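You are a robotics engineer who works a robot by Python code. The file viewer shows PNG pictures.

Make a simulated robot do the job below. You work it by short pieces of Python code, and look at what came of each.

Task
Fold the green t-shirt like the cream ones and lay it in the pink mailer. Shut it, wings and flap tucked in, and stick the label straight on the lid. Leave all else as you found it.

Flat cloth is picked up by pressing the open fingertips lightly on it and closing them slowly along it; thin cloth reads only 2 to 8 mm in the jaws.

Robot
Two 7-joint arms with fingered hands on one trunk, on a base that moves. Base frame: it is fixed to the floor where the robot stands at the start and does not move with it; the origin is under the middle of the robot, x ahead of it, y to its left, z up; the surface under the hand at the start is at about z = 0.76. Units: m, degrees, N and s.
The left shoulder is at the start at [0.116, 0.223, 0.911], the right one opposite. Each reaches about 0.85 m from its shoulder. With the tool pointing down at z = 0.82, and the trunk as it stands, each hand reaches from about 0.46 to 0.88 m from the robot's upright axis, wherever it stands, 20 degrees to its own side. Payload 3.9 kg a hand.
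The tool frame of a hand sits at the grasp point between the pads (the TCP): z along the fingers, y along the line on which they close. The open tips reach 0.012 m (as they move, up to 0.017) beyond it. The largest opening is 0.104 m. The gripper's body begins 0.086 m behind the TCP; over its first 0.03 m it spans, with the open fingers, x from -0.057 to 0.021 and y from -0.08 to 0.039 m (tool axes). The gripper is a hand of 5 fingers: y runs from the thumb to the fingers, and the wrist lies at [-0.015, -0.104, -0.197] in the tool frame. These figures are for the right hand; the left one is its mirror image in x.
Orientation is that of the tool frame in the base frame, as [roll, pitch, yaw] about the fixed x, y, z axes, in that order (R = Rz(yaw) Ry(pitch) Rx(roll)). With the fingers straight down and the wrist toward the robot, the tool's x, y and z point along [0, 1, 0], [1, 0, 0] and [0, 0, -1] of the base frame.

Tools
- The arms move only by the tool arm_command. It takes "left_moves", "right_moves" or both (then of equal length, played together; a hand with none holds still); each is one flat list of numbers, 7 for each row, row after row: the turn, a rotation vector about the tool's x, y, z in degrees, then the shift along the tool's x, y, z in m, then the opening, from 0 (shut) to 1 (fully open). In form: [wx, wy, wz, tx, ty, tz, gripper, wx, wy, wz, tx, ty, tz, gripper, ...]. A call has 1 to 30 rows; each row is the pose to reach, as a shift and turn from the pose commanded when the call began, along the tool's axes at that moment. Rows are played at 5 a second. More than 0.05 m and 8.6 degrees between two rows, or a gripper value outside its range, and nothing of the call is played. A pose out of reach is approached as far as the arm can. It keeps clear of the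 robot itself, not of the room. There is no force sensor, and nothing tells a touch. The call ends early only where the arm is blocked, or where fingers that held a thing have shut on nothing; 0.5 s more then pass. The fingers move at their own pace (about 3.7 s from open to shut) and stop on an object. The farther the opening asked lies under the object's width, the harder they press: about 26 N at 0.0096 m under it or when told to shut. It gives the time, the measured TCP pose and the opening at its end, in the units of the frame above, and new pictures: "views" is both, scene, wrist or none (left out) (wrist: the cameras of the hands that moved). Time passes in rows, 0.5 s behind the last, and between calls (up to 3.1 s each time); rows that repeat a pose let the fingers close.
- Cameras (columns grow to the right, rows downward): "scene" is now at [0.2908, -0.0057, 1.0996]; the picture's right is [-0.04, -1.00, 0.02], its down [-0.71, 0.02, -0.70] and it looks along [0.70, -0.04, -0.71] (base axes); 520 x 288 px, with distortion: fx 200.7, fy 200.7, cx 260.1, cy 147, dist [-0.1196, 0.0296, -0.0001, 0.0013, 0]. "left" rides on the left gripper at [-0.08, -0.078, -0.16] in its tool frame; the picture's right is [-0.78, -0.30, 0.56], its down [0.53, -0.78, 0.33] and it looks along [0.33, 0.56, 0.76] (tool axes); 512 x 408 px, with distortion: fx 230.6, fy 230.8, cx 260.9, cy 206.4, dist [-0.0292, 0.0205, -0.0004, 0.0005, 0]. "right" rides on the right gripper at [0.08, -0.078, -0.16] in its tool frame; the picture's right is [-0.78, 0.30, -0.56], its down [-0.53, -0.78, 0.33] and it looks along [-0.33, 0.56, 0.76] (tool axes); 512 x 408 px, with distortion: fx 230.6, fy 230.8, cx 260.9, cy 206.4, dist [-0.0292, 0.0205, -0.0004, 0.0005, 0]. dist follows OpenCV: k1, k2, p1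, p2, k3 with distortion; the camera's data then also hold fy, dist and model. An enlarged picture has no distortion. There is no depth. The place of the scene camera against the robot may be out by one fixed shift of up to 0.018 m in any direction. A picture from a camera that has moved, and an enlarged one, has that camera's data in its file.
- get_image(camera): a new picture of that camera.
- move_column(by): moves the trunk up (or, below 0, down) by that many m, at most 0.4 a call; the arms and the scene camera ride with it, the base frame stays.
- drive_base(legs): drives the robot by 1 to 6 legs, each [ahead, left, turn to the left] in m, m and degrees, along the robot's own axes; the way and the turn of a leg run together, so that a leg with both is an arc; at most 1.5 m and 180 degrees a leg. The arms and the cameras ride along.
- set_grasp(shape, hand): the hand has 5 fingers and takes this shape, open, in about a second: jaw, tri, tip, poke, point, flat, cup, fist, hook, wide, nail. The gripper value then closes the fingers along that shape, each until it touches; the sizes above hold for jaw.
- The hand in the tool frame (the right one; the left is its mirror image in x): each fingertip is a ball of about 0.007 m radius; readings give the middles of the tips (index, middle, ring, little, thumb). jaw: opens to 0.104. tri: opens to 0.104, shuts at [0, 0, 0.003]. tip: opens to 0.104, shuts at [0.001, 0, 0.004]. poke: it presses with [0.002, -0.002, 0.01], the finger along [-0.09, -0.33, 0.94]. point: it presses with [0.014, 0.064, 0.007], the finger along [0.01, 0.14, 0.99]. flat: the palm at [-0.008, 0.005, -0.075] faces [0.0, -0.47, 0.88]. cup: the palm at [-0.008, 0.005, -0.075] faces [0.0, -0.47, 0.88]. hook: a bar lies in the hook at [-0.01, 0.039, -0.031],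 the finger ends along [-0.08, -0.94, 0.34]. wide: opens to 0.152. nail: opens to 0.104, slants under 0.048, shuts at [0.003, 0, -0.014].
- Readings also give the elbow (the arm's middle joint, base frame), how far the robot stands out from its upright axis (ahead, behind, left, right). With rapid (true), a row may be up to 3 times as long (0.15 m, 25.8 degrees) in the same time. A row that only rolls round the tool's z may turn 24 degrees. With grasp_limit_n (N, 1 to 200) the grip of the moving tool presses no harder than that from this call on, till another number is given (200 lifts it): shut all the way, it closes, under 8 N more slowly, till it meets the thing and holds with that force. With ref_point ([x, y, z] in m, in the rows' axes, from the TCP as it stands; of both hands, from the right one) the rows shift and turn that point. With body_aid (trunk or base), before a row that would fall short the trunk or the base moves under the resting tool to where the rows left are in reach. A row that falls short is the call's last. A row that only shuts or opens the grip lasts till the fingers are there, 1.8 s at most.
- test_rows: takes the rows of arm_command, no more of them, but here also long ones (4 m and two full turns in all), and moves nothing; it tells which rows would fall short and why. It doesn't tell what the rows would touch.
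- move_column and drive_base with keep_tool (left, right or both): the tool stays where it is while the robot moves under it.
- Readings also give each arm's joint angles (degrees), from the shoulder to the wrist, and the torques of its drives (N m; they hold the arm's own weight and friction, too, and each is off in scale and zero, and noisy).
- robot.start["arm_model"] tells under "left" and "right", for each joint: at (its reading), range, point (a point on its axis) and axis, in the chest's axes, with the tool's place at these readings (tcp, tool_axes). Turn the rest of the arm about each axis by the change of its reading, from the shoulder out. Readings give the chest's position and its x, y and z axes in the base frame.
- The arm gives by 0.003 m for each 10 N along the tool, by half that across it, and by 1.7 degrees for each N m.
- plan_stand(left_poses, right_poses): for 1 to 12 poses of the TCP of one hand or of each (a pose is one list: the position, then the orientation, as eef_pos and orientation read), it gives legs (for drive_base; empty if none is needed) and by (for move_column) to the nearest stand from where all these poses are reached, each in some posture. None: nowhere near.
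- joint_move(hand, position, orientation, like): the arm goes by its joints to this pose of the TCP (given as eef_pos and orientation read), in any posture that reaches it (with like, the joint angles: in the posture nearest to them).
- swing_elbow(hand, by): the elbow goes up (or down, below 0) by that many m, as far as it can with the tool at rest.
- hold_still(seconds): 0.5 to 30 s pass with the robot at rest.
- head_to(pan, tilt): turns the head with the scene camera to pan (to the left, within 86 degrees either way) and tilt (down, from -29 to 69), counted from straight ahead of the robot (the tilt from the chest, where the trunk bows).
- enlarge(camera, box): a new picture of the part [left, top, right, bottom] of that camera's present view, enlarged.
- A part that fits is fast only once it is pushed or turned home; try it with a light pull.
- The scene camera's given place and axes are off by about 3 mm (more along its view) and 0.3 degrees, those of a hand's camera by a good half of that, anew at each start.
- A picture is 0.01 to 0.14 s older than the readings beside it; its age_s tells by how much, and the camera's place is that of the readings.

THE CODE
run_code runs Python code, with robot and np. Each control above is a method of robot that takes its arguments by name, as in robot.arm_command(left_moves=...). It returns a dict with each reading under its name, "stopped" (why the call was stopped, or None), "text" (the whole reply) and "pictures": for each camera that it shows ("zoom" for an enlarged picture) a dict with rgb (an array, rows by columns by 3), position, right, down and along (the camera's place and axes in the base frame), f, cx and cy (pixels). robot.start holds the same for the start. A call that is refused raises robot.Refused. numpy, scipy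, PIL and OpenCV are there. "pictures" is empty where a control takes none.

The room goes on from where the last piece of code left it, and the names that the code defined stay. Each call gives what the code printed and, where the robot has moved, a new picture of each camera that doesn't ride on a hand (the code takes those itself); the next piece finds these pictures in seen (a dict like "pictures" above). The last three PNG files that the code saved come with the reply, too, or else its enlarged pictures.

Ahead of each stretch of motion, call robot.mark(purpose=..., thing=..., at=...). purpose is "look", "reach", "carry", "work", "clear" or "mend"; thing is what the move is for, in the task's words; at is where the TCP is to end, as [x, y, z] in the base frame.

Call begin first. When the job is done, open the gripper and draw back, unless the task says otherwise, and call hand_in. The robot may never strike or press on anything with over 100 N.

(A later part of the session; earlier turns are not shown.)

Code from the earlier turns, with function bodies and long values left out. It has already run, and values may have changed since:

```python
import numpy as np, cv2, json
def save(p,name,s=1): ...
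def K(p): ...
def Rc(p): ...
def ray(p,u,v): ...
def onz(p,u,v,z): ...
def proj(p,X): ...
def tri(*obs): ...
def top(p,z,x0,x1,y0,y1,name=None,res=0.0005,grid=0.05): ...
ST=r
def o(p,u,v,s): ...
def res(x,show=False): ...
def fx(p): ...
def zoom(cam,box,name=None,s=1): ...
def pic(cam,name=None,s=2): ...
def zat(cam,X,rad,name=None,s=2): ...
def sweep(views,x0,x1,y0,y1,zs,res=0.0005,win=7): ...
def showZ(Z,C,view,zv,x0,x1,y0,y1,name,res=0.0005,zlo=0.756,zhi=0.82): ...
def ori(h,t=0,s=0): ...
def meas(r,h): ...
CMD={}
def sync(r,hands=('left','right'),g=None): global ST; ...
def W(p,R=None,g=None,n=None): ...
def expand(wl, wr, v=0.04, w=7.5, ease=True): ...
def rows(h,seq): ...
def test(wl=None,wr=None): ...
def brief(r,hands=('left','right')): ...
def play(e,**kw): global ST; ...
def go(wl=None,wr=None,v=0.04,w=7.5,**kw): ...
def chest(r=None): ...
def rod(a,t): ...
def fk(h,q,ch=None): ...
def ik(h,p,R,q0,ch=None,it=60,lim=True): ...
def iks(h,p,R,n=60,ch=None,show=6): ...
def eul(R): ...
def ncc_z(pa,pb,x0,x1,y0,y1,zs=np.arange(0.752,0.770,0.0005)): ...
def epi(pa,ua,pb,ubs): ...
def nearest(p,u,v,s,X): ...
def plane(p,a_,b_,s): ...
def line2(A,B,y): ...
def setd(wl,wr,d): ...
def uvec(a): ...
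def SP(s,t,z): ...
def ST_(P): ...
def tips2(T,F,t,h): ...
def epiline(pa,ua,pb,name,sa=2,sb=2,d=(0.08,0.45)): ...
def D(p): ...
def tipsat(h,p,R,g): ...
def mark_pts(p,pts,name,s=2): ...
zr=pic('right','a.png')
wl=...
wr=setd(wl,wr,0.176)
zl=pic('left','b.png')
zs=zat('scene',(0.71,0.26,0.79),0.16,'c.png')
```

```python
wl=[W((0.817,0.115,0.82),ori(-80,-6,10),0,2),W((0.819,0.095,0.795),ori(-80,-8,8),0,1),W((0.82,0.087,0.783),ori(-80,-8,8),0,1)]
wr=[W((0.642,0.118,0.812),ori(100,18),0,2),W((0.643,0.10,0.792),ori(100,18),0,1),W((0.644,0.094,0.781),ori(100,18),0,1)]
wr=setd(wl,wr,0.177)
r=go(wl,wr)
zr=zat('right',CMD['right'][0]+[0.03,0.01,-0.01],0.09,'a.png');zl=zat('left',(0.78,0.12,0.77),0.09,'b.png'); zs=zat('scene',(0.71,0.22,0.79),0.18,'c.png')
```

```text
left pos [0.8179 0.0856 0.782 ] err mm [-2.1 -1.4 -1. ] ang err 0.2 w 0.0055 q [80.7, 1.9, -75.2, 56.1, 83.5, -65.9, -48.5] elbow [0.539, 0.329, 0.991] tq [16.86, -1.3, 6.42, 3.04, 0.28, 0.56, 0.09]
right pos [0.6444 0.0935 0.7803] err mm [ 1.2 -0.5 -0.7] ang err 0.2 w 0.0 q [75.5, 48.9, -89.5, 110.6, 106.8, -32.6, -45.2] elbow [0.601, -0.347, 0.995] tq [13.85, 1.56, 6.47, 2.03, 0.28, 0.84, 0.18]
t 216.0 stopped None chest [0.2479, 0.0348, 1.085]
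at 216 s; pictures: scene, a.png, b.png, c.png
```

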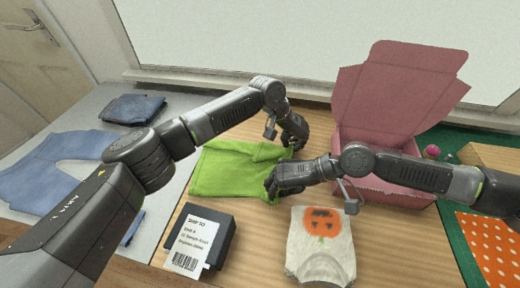

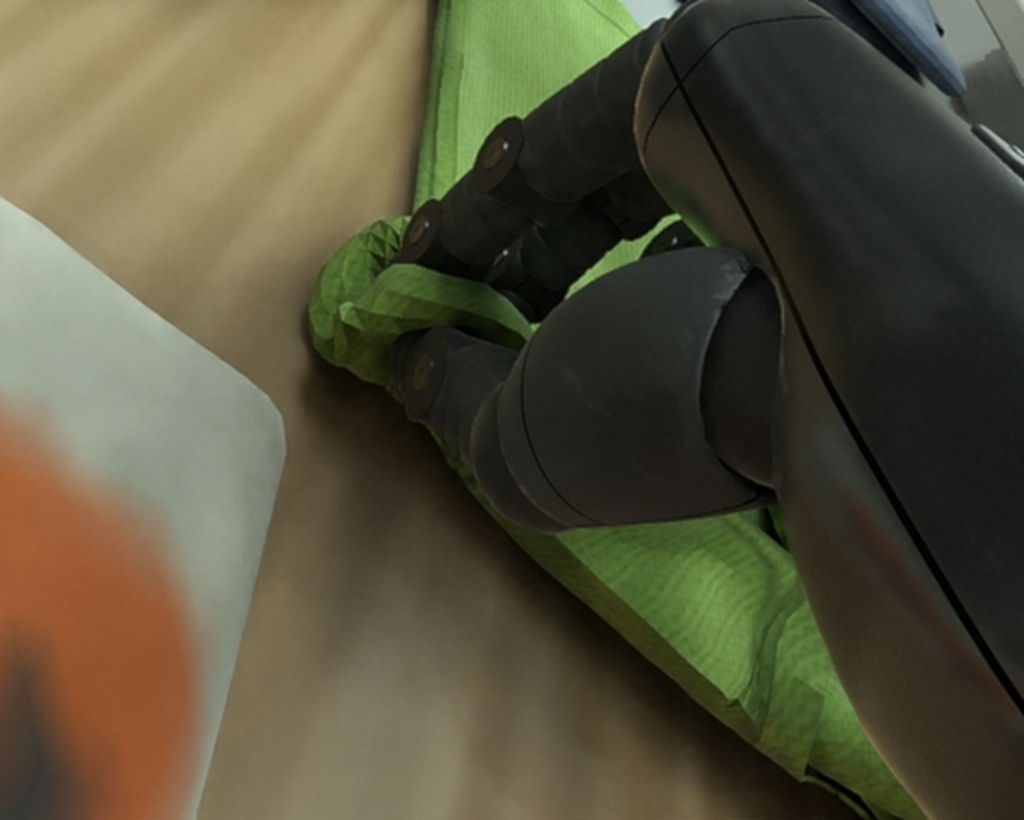

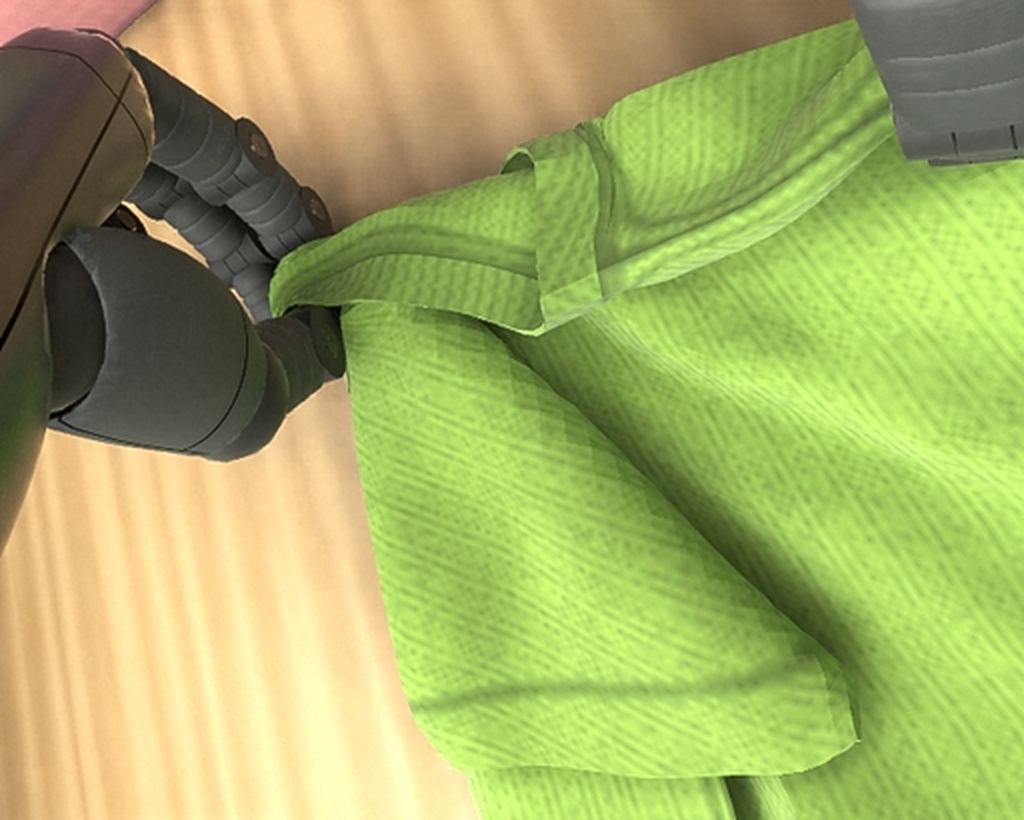

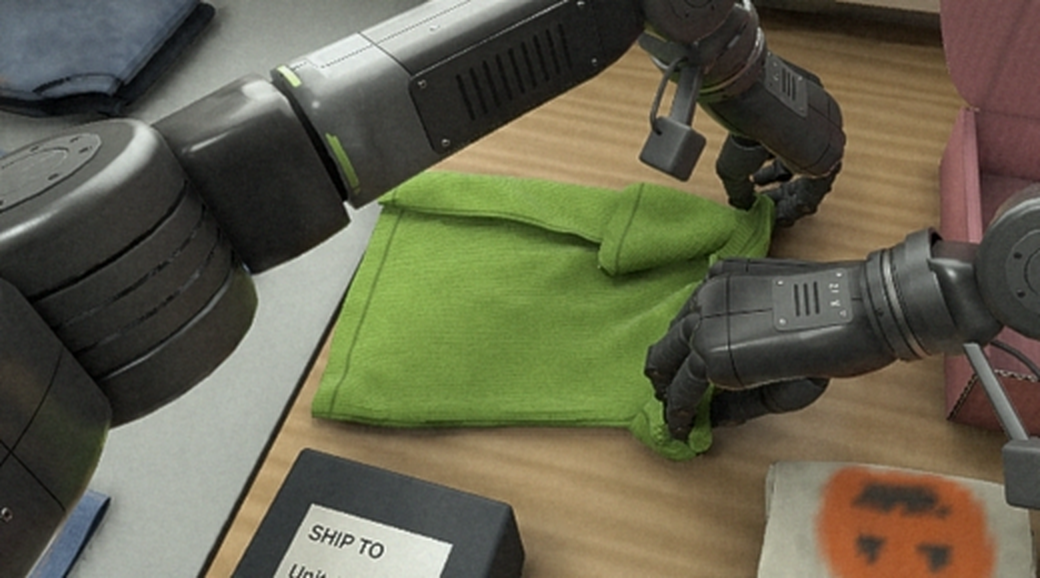

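```python
robot.mark(purpose='clear',thing='green t-shirt',at=[0.62,0.06,0.88])
wl=[W((0.821,0.077,0.784),ori(-80,0,8),0.2,3),W((0.823,0.055,0.786),ori(-80,8,8),0.36,3),W((0.825,0.036,0.794),ori(-80,12,8),0.38,2),W((0.82,0.04,0.84),ori(-78,10,8),0.38,2),W((0.76,0.18,0.90),ori(-55,8,4),0.38,4),W((0.64,0.34,0.89),ori(-20,5,0),0.38,5)]
wr=[W((0.646,0.085,0.782),ori(100,8),0.2,3),W((0.650,0.066,0.784),ori(100,-3),0.36,3),W((0.654,0.054,0.795),ori(100,-6),0.38,2),W((0.655,0.052,0.84),ori(96,-3),0.38,2),W((0.645,0.055,0.875),ori(68,2),0.38,4),W((0.62,0.07,0.885),ori(32,5),0.38,5)]
test(wl,wr)
```

```text
every row is in reach
left fingertips at the last pose, as now bent (base frame): [[0.646, 0.329, 0.885], [0.651, 0.346, 0.886], [0.652, 0.364, 0.889], [0.658, 0.377, 0.901], [0.634, 0.339, 0.887]]
right fingertips at the last pose, as now bent (base frame): [[0.625, 0.08, 0.88], [0.634, 0.063, 0.881], [0.637, 0.046, 0.884], [0.645, 0.034, 0.896], [0.62, 0.067, 0.883]]
at 216 s; pictures: scene
```

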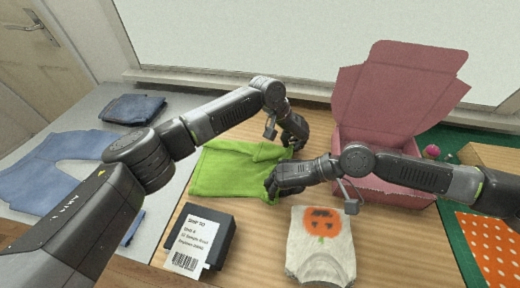

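```python
r=go(wl,wr)
zr=zat('right',(0.70,0.11,0.77),0.11,'a.png');zl=pic('left'); zs=zat('scene',(0.71,0.20,0.77),0.17,'b.png')
top(zs,0.766,0.54,0.88,0.0,0.42,'c.png',res=0.0004)
```

```text
left pos [0.6378 0.3398 0.8887] err mm [-2.2 -0.2 -1.3] ang err 0.1 w 0.0361 q [70.8, 66.1, -59.6, 125.3, 68.0, -61.9, 24.8] elbow [0.293, 0.578, 1.023] tq [9.61, 3.24, 7.3, 1.21, -0.31, 0.78, 0.07]
right pos [0.6208 0.0694 0.8842] err mm [ 0.8 -0.6 -0.8] ang err 0.4 w 0.0396 q [98.4, 38.3, -93.1, 141.2, 46.4, -84.5, 87.5] elbow [0.644, -0.289, 1.084] tq [12.94, 0.93, 5.75, 0.03, -0.83, 0.15, 0.1]
t 221.4 stopped None chest [0.2463, 0.0366, 1.0853]
at 221 s; pictures: scene, a.png, b.png, c.png
```

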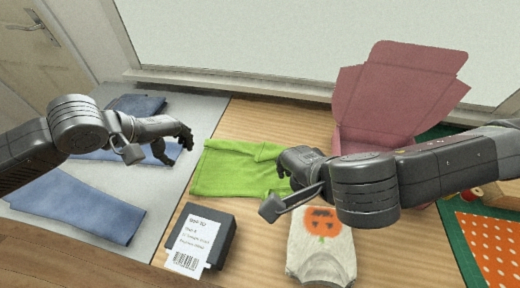

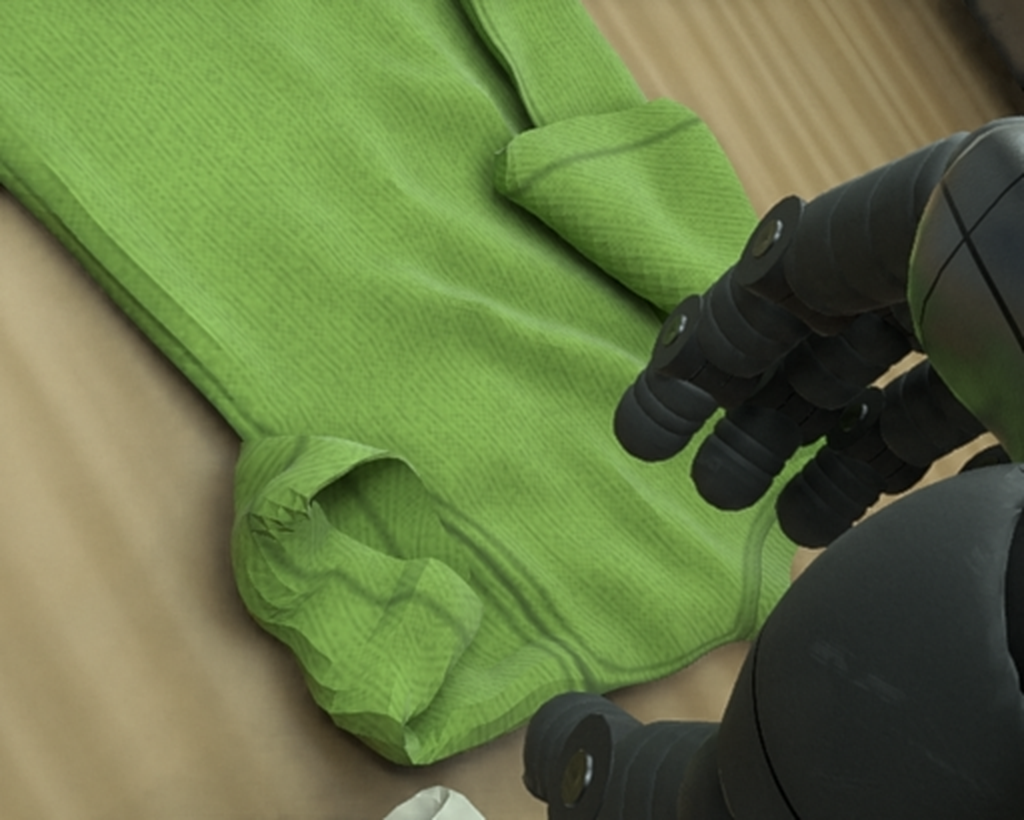

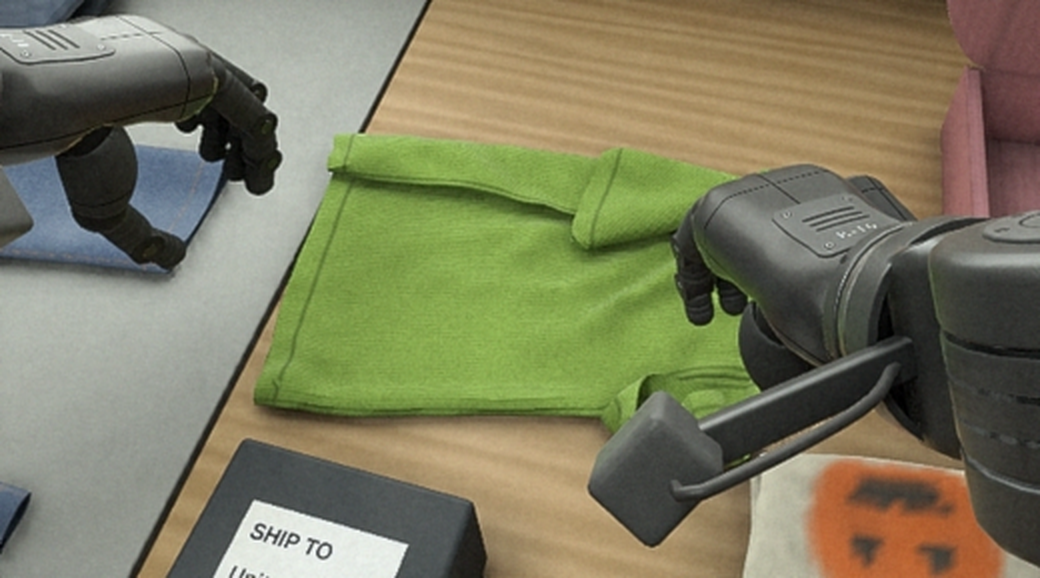

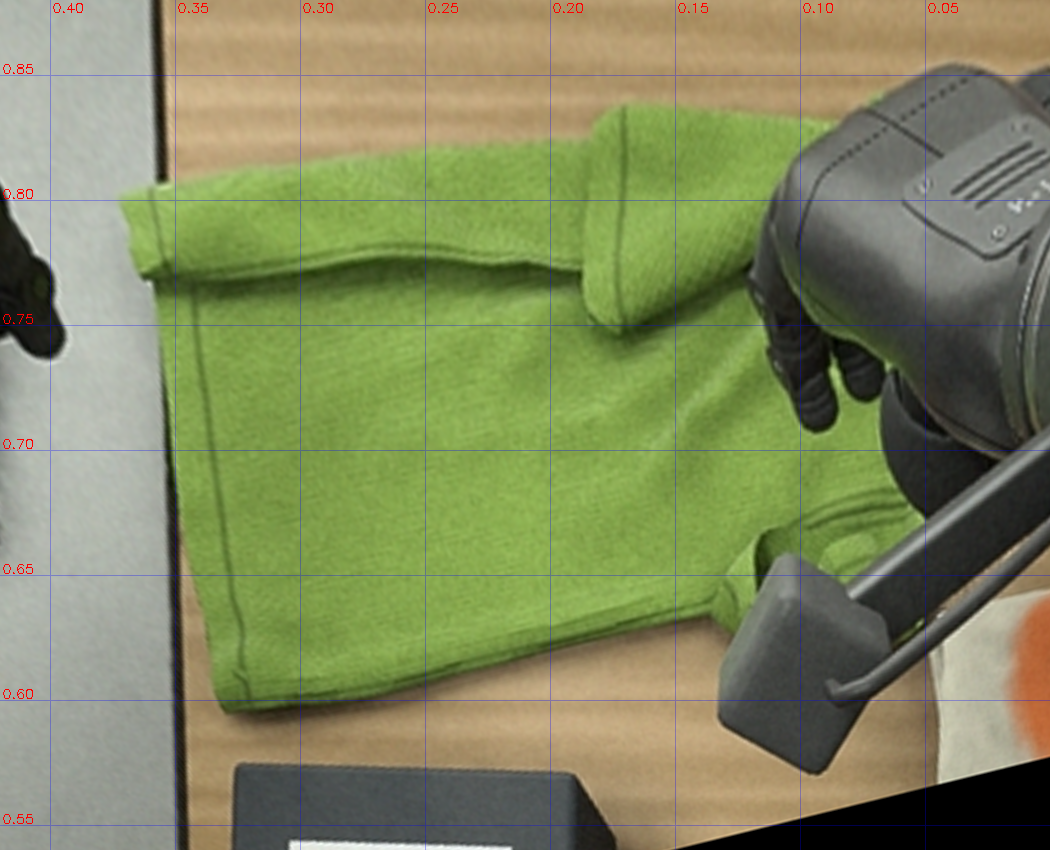

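```python
z2=zat('right',(0.65,0.09,0.775),0.055,'a.png');z4=zat('left',(0.68,0.09,0.775),0.09,'b.png'); save(zl,'c.png',2)
```

```text
at 221 s; pictures: a.png, b.png, c.png
```

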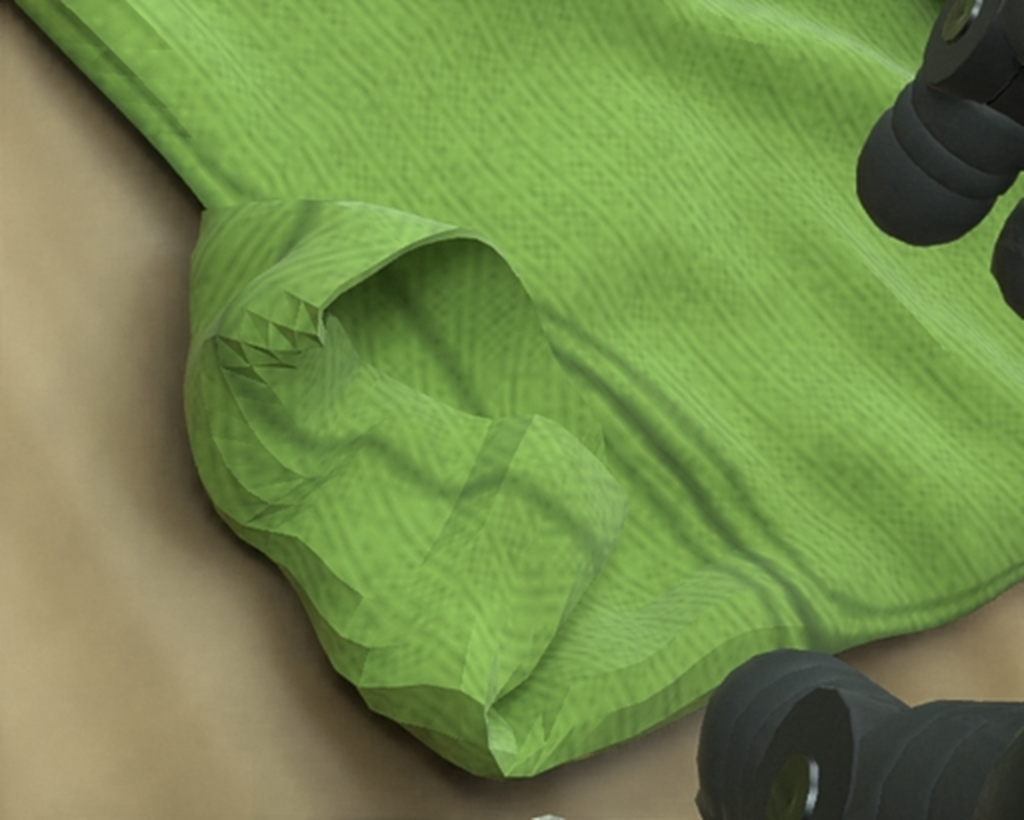

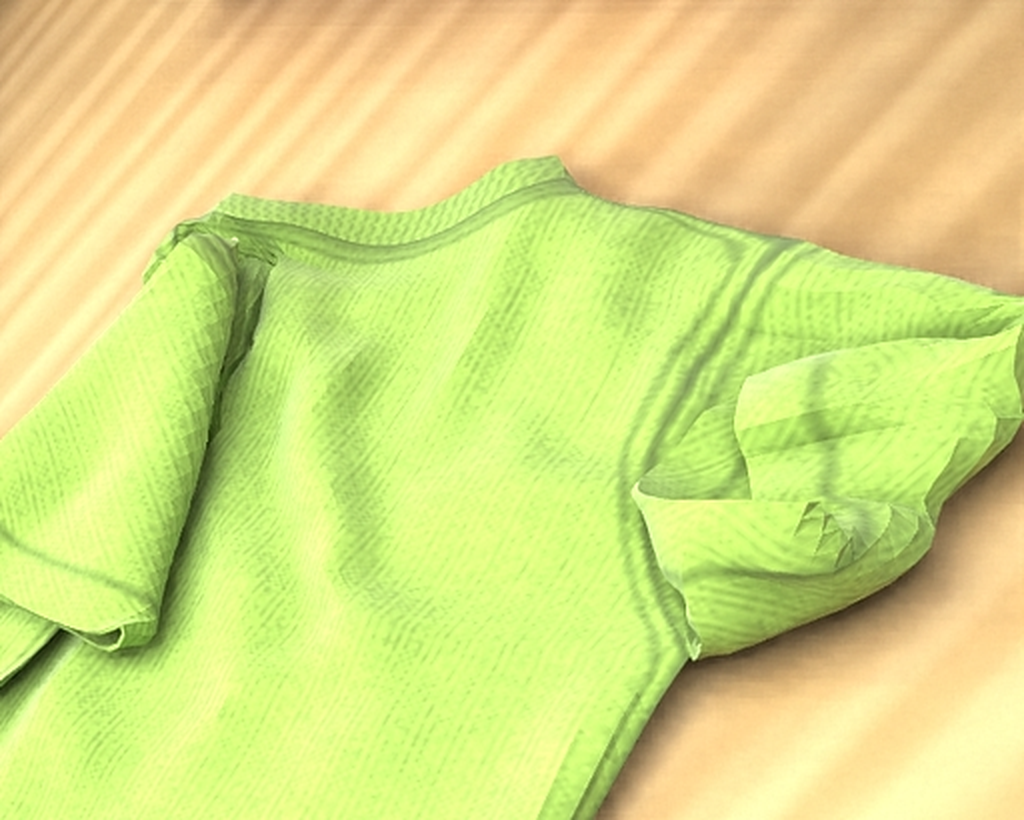

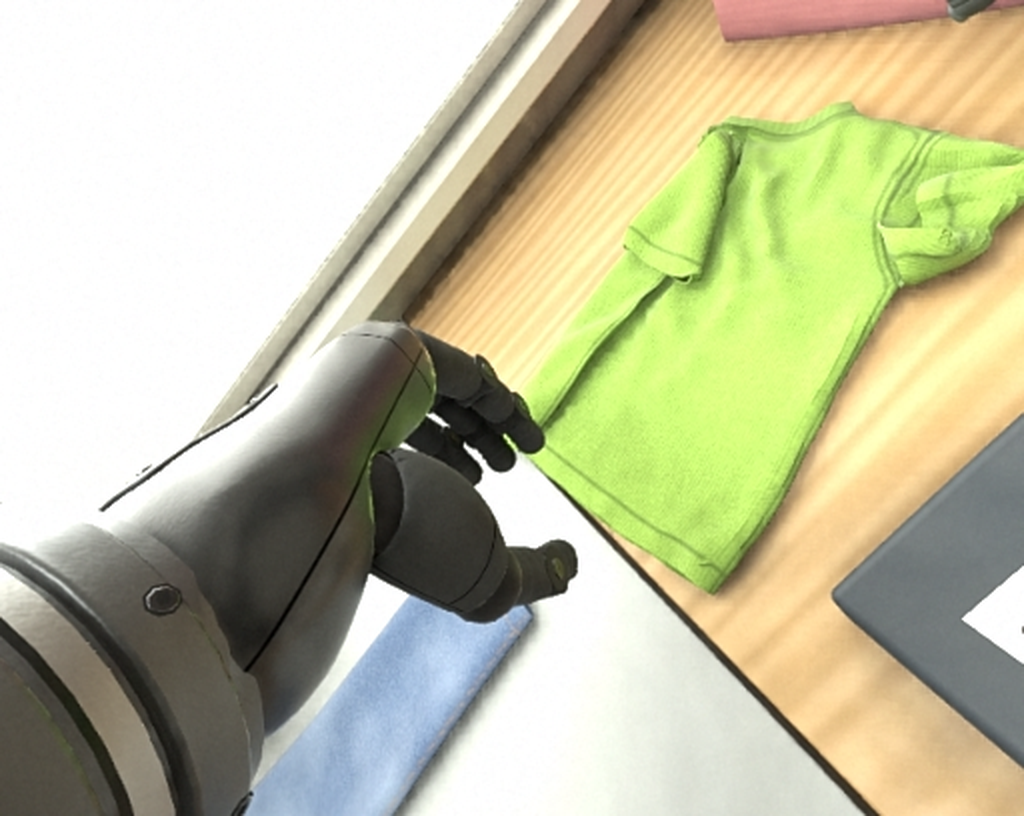

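```python
for nm,a,b in (('sleeve end top corner',o(z2,625,495,2),o(z4,745,378,2)),('sleeve opening lip',o(z2,455,230,2),o(z4,634,490,2)),('underarm',o(z2,205,208,2),o(z4,693,658,2)),('sleeve fold top',o(z2,490,710,2),o(z4,1020,330,2)),('seam top',o(z2,810,648,2),o(z4,780,240,2)),('teeth',o(z2,300,320,2),o(z4,815,520,2)),('far sleeve tip',o(zr,497,152,2),o(z4,112,650,2)),('hem near',o(zs,255,403,2),o(zl,715,593,2))):
    print(nm,tri(a,b))
for nm,u,v in (('near neck',555,157),('far neck',235,195),('far crease top',175,230)):
    print(nm,onz(*o(z4,u,v,2),0.765),onz(*o(z4,u,v,2),0.772))
top(zl,0.765,0.54,0.88,0.0,0.42,'a.png',res=0.0004)
top(zr,0.768,0.58,0.86,0.0,0.25,'b.png',res=0.0003)
```

```text
sleeve end top corner (array([0.665 , 0.0709, 0.7662]), [0.0017, 0.0017])
sleeve opening lip (array([0.6558, 0.1145, 0.7828]), [0.0036, 0.0036])
underarm (array([0.6323, 0.1345, 0.7661]), [0.0014, 0.0014])
sleeve fold top (array([0.6265, 0.0584, 0.7742]), [0.0011, 0.0011])
seam top (array([0.6798, 0.0368, 0.7661]), [0.0029, 0.0029])
teeth (array([0.6258, 0.1132, 0.7854]), [0.0011, 0.0011])
far sleeve tip (array([0.7477, 0.1818, 0.7687]), [0.0012, 0.0012])
hem near (array([0.5939, 0.3277, 0.7701]), [0.0001, 0.0001])
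near neck [0.7486 0.0149 0.765 ] [0.743 0.022 0.772]
far neck [0.8348 0.0339 0.765 ] [0.8269 0.0406 0.772 ]
far crease top [0.8459 0.0483 0.765 ] [0.8378 0.0546 0.772 ]
at 221 s; pictures: a.png, b.png
```

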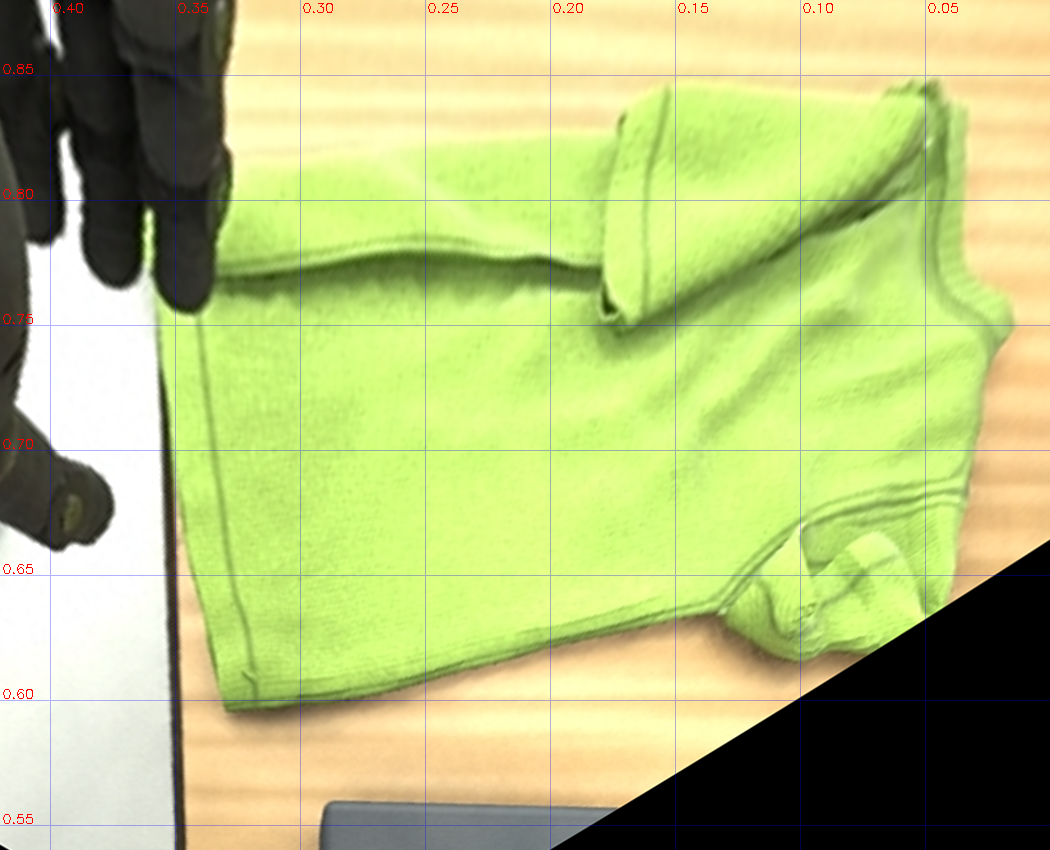

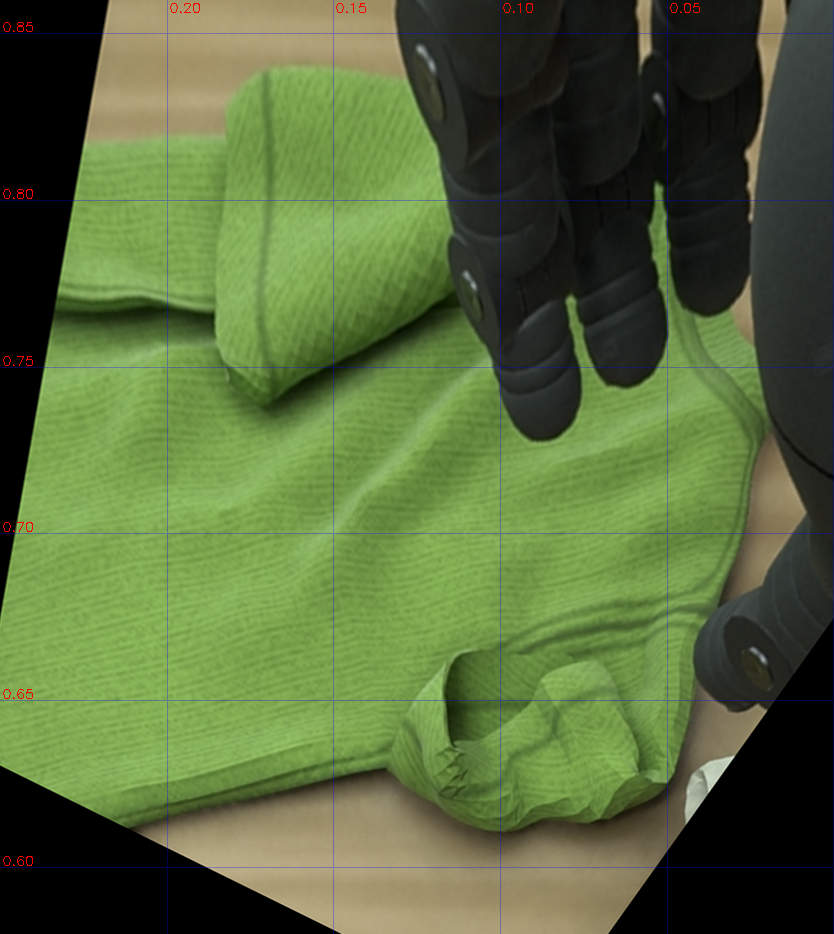

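```python
def thumb_at(X,R,g): return np.array(X,float)-R@np.array([0,-(g*0.052+0.007),0.002])
RR=ori(14,12); g0=0.38
wr=[W(thumb_at((0.662,0.092,0.81),RR,g0),RR,g0),W(thumb_at((0.658,0.091,0.778),RR,g0),RR,g0,2),W(thumb_at((0.62,0.087,0.7775),RR,g0),RR,g0,3),W(thumb_at((0.578,0.083,0.773),RR,g0),RR,g0,3),
    W((0.605,0.09,0.772),ori(14,5),0.38),W((0.65,0.10,0.85),ori(14,0),0),W((0.80,0.125,0.785),ori(20,-10),0)]
RL=ori(-20,4)
wl=[W((0.61,0.325,0.83),RL,0.36)]*4+[W((0.61,0.322,0.772),RL,0.36),W((0.64,0.325,0.82),ori(-10,0),0),W((0.70,0.335,0.78),ori(0,-10),0)]
test(wl,wr)
for h,ws in (('left',wl),('right',wr)):
    q=np.array(ST[h+'_joint angles'],float)
    for w in ws:
        q,e=ik(h,w[0],w[1],q); print(h,np.round(w[0],3),np.round(q),round(e,4),np.round(fk(h,q)[2][3],2))
```

```text
every row is in reach
left fingertips at the last pose, as now bent (base frame): [[0.724, 0.328, 0.77], [0.724, 0.345, 0.77], [0.725, 0.362, 0.774], [0.729, 0.376, 0.786], [0.671, 0.335, 0.78]]
right fingertips at the last pose, as now bent (base frame): [[0.823, 0.139, 0.776], [0.829, 0.123, 0.776], [0.835, 0.108, 0.78], [0.844, 0.096, 0.791], [0.774, 0.115, 0.786]]
left [0.61  0.325 0.83 ] [ 63.  67. -64. 130.  57. -57.  30.] 0.0001 [0.28 0.58 1.01]
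left [0.61  0.325 0.83 ] [ 63.  67. -64. 130.  57. -57.  30.] 0.0001 [0.28 0.58 1.01]
left [0.61  0.325 0.83 ] [ 63.  67. -64. 130.  57. -57.  30.] 0.0001 [0.28 0.58 1.01]
left [0.61  0.325 0.83 ] [ 63.  67. -64. 130.  57. -57.  30.] 0.0001 [0.28 0.58 1.01]
left [0.61  0.322 0.772] [ 56.  66. -67. 126.  47. -50.  32.] 0.0001 [0.28 0.57 0.99]
left [0.64  0.325 0.82 ] [ 64.  59. -64. 124.  52. -67.  40.] 0.0001 [0.32 0.56 0.99]
left [0.7   0.335 0.78 ] [ 68.  45. -67. 104.  53. -75.  41.] 0.0 [0.39 0.53 0.97]
right [0.687 0.098 0.818] [  89.   28. -101.  126.   27.  -92.  102.] 0.0 [ 0.65 -0.23  1.03]
right [0.683 0.097 0.786] [  85.   28. -104.  125.   22.  -91.  104.] 0.0 [ 0.65 -0.23  1.01]
right [0.645 0.093 0.785] [  84.   25. -105.  130.   20.  -98.  107.] 0.0 [ 0.65 -0.22  1.  ]
right [0.603 0.089 0.781] [  81.   22. -107.  135.   18. -106.  112.] 0.0 [ 0.65 -0.2   0.99]
right [0.605 0.09  0.772] [  81.   24. -103.  132.   26. -101.  109.] 0.0 [ 0.65 -0.21  0.99]
right [0.65 0.1  0.85] [ 91.  27. -91. 127.  47. -97.  98.] 0.0 [ 0.66 -0.22  1.05]
right [0.8   0.125 0.785] [ 88.  23. -92.  86.  58. -71.  63.] 0.0 [ 0.66 -0.2   1.03]
at 221 s; pictures: scene
```

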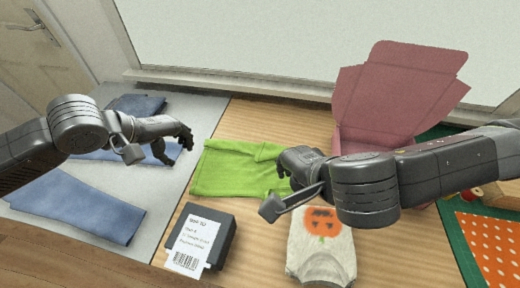

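```python
robot.mark(purpose='work',thing='green t-shirt: smooth out the near sleeve',at=list(wr[3][0]))
pl=np.array([0.612,0.309,0.772])
r=go([W(pl+[0.004,0.008,0.06],RL,0.36),W(pl+[0,0.002,0.035],RL,0.36),W(None),W(None),W(None)],wr[:4]+[W(wr[3][0]+[-0.004,0,0.025],ori(14,8),g0,2)])
z2=zat('right',(0.63,0.10,0.77),0.07,'a.png');z4=zat('left',(0.63,0.27,0.77),0.1,'b.png'); zs=zat('scene',(0.71,0.20,0.77),0.17,'c.png')
```

```text
left pos [0.61   0.3106 0.8054] err mm [-2.  -0.4 -1.6] ang err 0.4 w 0.0359 q [60.6, 65.5, -66.7, 130.2, 49.8, -55.3, 34.5] elbow [0.284, 0.574, 0.995] tq [8.12, 4.22, 6.81, 2.83, -0.47, 0.65, 0.1]
right pos [0.5992 0.0886 0.805 ] err mm [ 0.2 -0.6 -0.5] ang err 0.3 w 0.0396 q [82.5, 22.6, -100.6, 136.9, 26.5, -107.1, 109.1] elbow [0.653, -0.204, 0.998] tq [12.79, -0.38, 5.31, 1.92, -0.93, -0.19, 0.12]
t 225.2 stopped None chest [0.2462, 0.037, 1.0852]
at 225 s; pictures: scene, a.png, b.png, c.png
```

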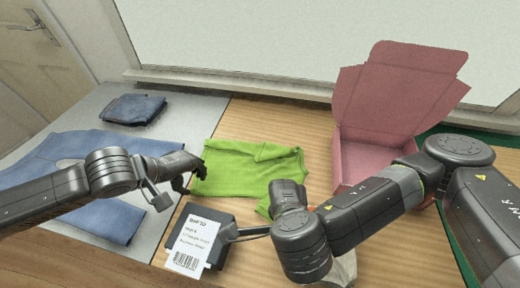

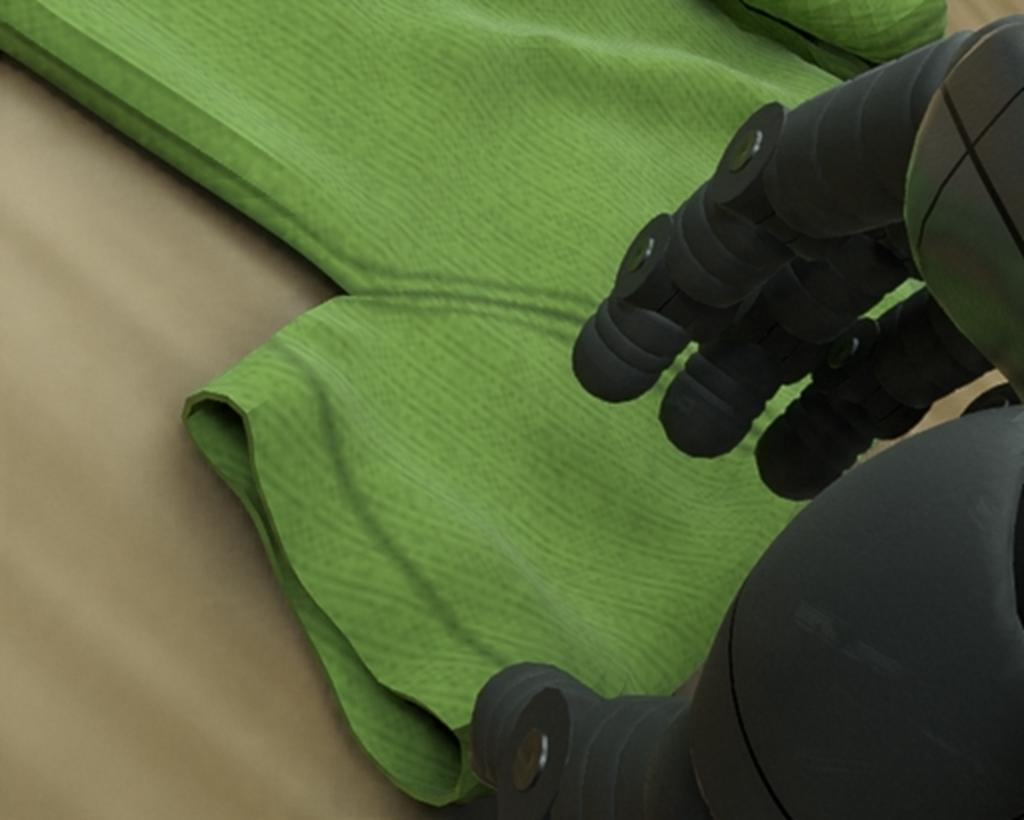

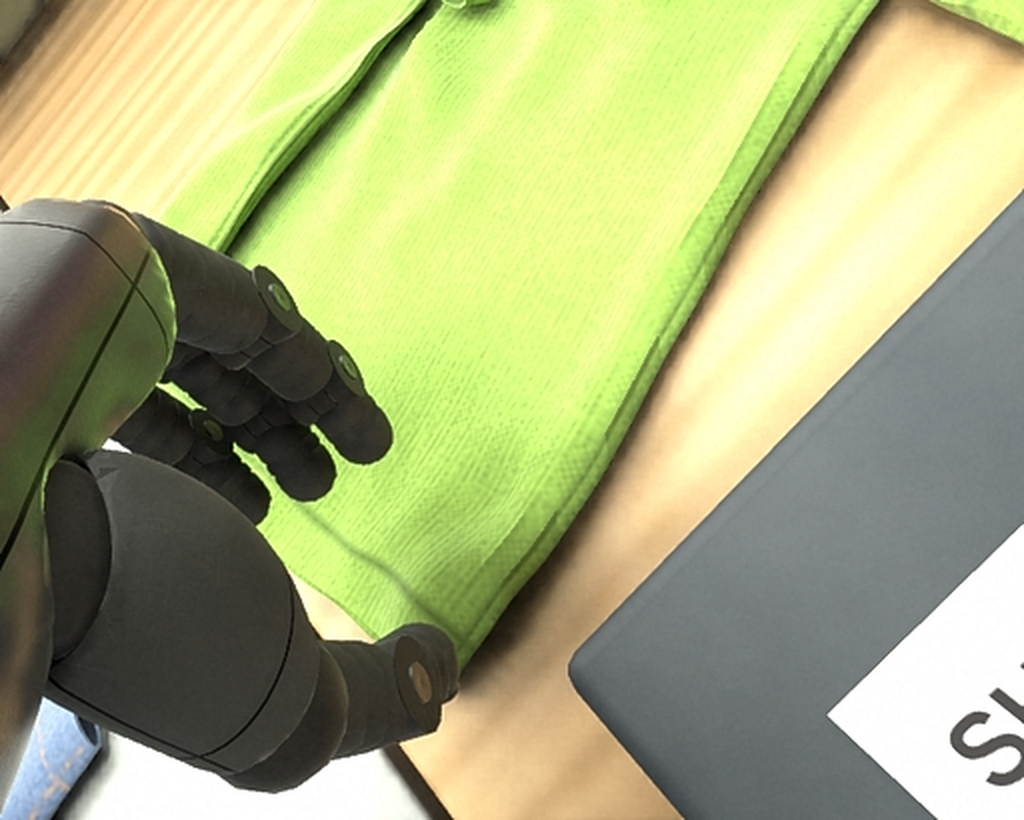

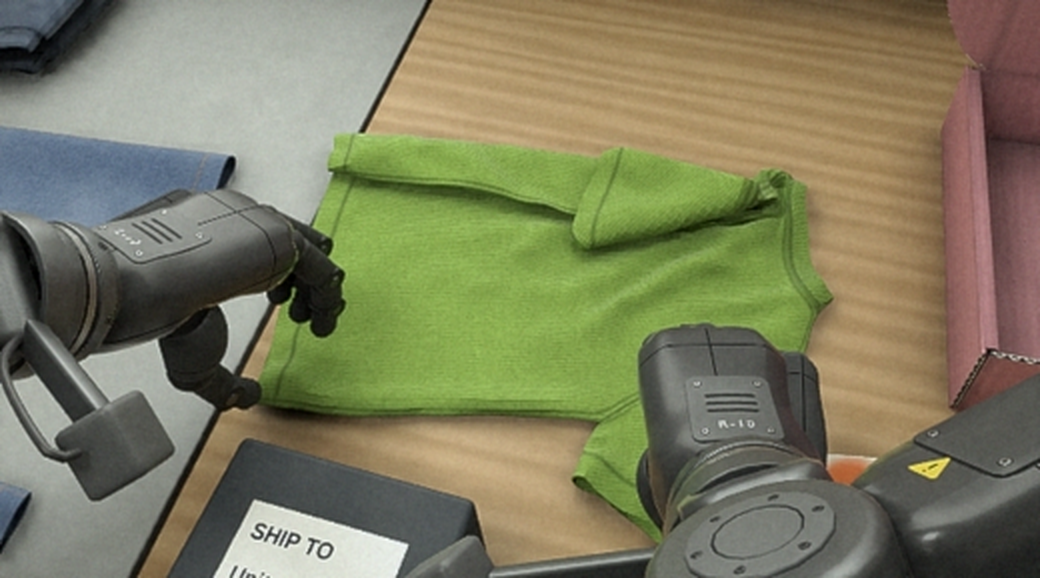

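```python
print(tri(o(z2,185,412,2),o(zs,573,480,2)),tri(o(z2,345,293,2),o(zs,598,421,2)))
for nm,u,v in (('sleeve top corner',440,803),('sleeve hem mid',310,620)): print(nm,onz(*o(z2,u,v,2),0.765))
for nm,u,v,z in (('near neck',832,299,0.764),('far neck',806,185,0.766),('far crease top',785,172,0.775),('hem far',335,135,0.768),('far crease mid',520,150,0.768),('far sleeve out',620,148,0.775)): print(nm,onz(*o(zs,u,v,2),z))
top(zs,0.766,0.54,0.88,0.0,0.42,'a.png',res=0.0004)
top(z2,0.766,0.55,0.72,0.02,0.2,'b.png',res=0.0002)
```

```text
(array([0.5971, 0.1411, 0.7566]), [0.0021, 0.0021]) (array([0.6341, 0.1359, 0.7581]), [0.0021, 0.0021])
sleeve top corner [0.5711 0.0735 0.765 ]
sleeve hem mid [0.579  0.1055 0.765 ]
near neck [0.7469 0.0151 0.764 ]
far neck [0.8344 0.0404 0.766 ]
far crease top [0.8346 0.0561 0.775 ]
hem far [0.7987 0.3711 0.768 ]
far crease mid [0.8166 0.239  0.768 ]
far sleeve out [0.8291 0.1699 0.775 ]
at 225 s; pictures: a.png, b.png
```

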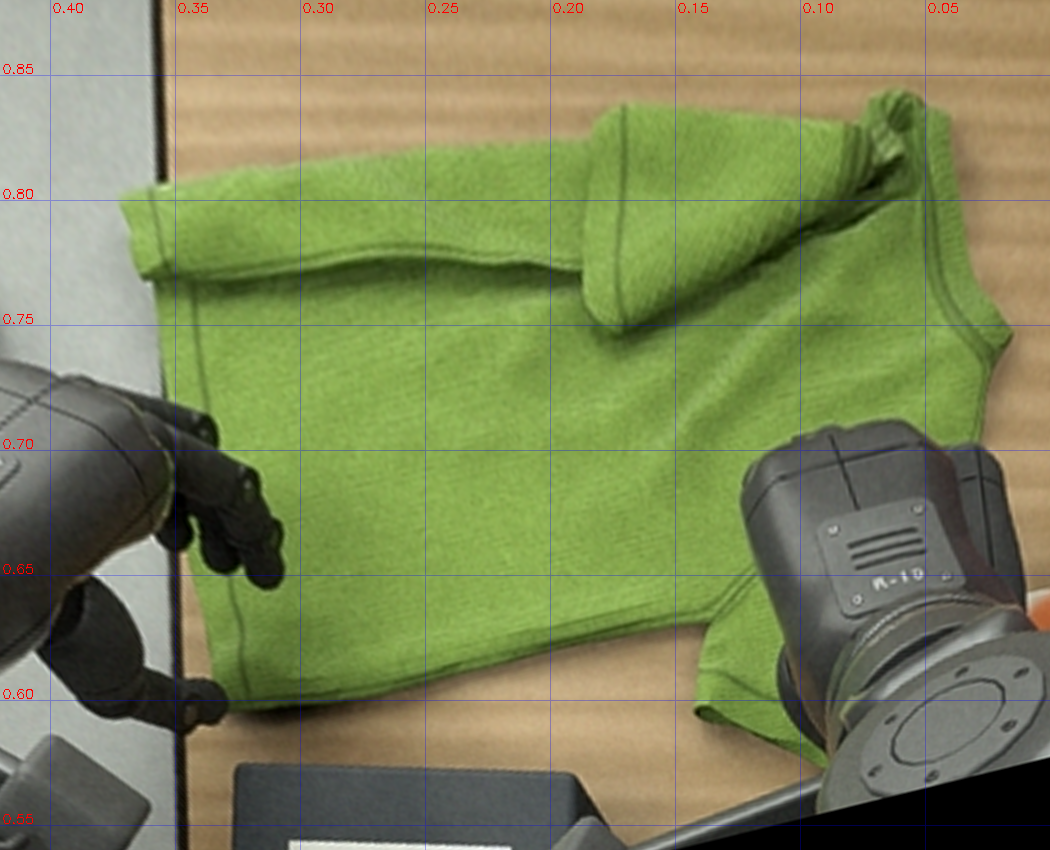

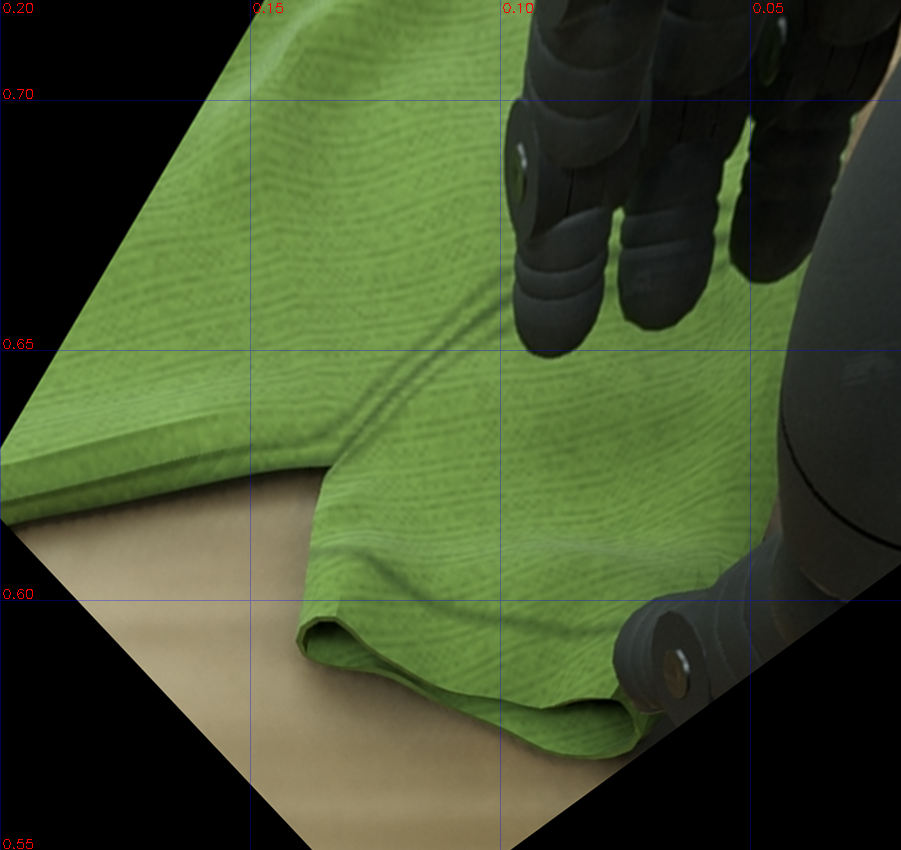

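```python
nn=uvec(8.4); Fr=np.array([0.687,0.114,0]); Fl=np.array([0.658,0.316,0])
def PR(u,z): return Fr+nn*u+[0,0,z]
def PL(u,z): return Fl+nn*u+[0,0,z]
robot.mark(purpose='reach',thing='green t-shirt near sleeve and hem corner',at=list(PR(-0.096,0.772)))
wl=[W(PL(-0.048,0.7725),ori(-20,4),0.36,3),W(PL(-0.038,0.772),ori(-18,9),0,10),W(None,None,0,2)]
wr=[W(PR(-0.096,0.7718),ori(11,4),0.38,3),W(PR(-0.085,0.7715),ori(11,9),0,10),W(None,None,0,2)]
r=go(wl,wr)
robot.mark(purpose='work',thing='green t-shirt: fold the near side in',at=list(PR(0.068,0.79)))
r=go([W(PL(-0.036,0.785),ori(-17,7),0,1),W(PL(-0.029,0.798),ori(-15,4),0,2)],[W(PR(-0.081,0.795),ori(11,7),0,1),W(PR(-0.063,0.82),ori(12,4),0,2)])
z2=zat('right',(0.64,0.13,0.79),0.09,'a.png');z4=zat('left',(0.64,0.27,0.78),0.1,'b.png'); zs=zat('scene',(0.71,0.20,0.77),0.17,'c.png')
```

```text
left pos [0.6183 0.3097 0.7718] err mm [-2.1 -0.7 -0.2] ang err 0.2 w 0.0016 q [52.7, 65.0, -67.0, 128.3, 37.1, -47.6, 40.0] elbow [0.273, 0.57, 0.977] tq [7.08, 5.92, 5.83, 2.54, -0.41, 0.28, 0.02]
right pos [0.6041 0.1002 0.7713] err mm [ 1.2 -1.4 -0.2] ang err 0.1 w 0.0032 q [79.0, 19.7, -104.2, 131.2, 21.5, -106.7, 112.0] elbow [0.648, -0.19, 0.976] tq [13.36, 0.24, 5.17, 2.08, -0.72, -0.35, 0.1]
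t 229.4 stopped None chest [0.2458, 0.0369, 1.085]
left pos [0.6276 0.3108 0.7972] err mm [-1.7 -1.  -0.8] ang err 0.2 w 0.0009 q [59.6, 61.5, -65.8, 127.7, 45.6, -59.1, 39.4] elbow [0.3, 0.567, 0.981] tq [8.64, 4.96, 6.97, 3.16, -0.55, 0.68, 0.12]
right pos [0.6261 0.1039 0.8196] err mm [ 1.4 -0.9 -0.4] ang err 0.4 w 0.0023 q [85.1, 22.8, -94.4, 130.6, 35.8, -103.0, 105.1] elbow [0.657, -0.205, 1.012] tq [13.45, -0.15, 5.53, 1.45, -0.95, -0.23, 0.15]
t 230.6 stopped None chest [0.2466, 0.037, 1.0846]
at 232 s; pictures: scene, a.png, b.png, c.png
```

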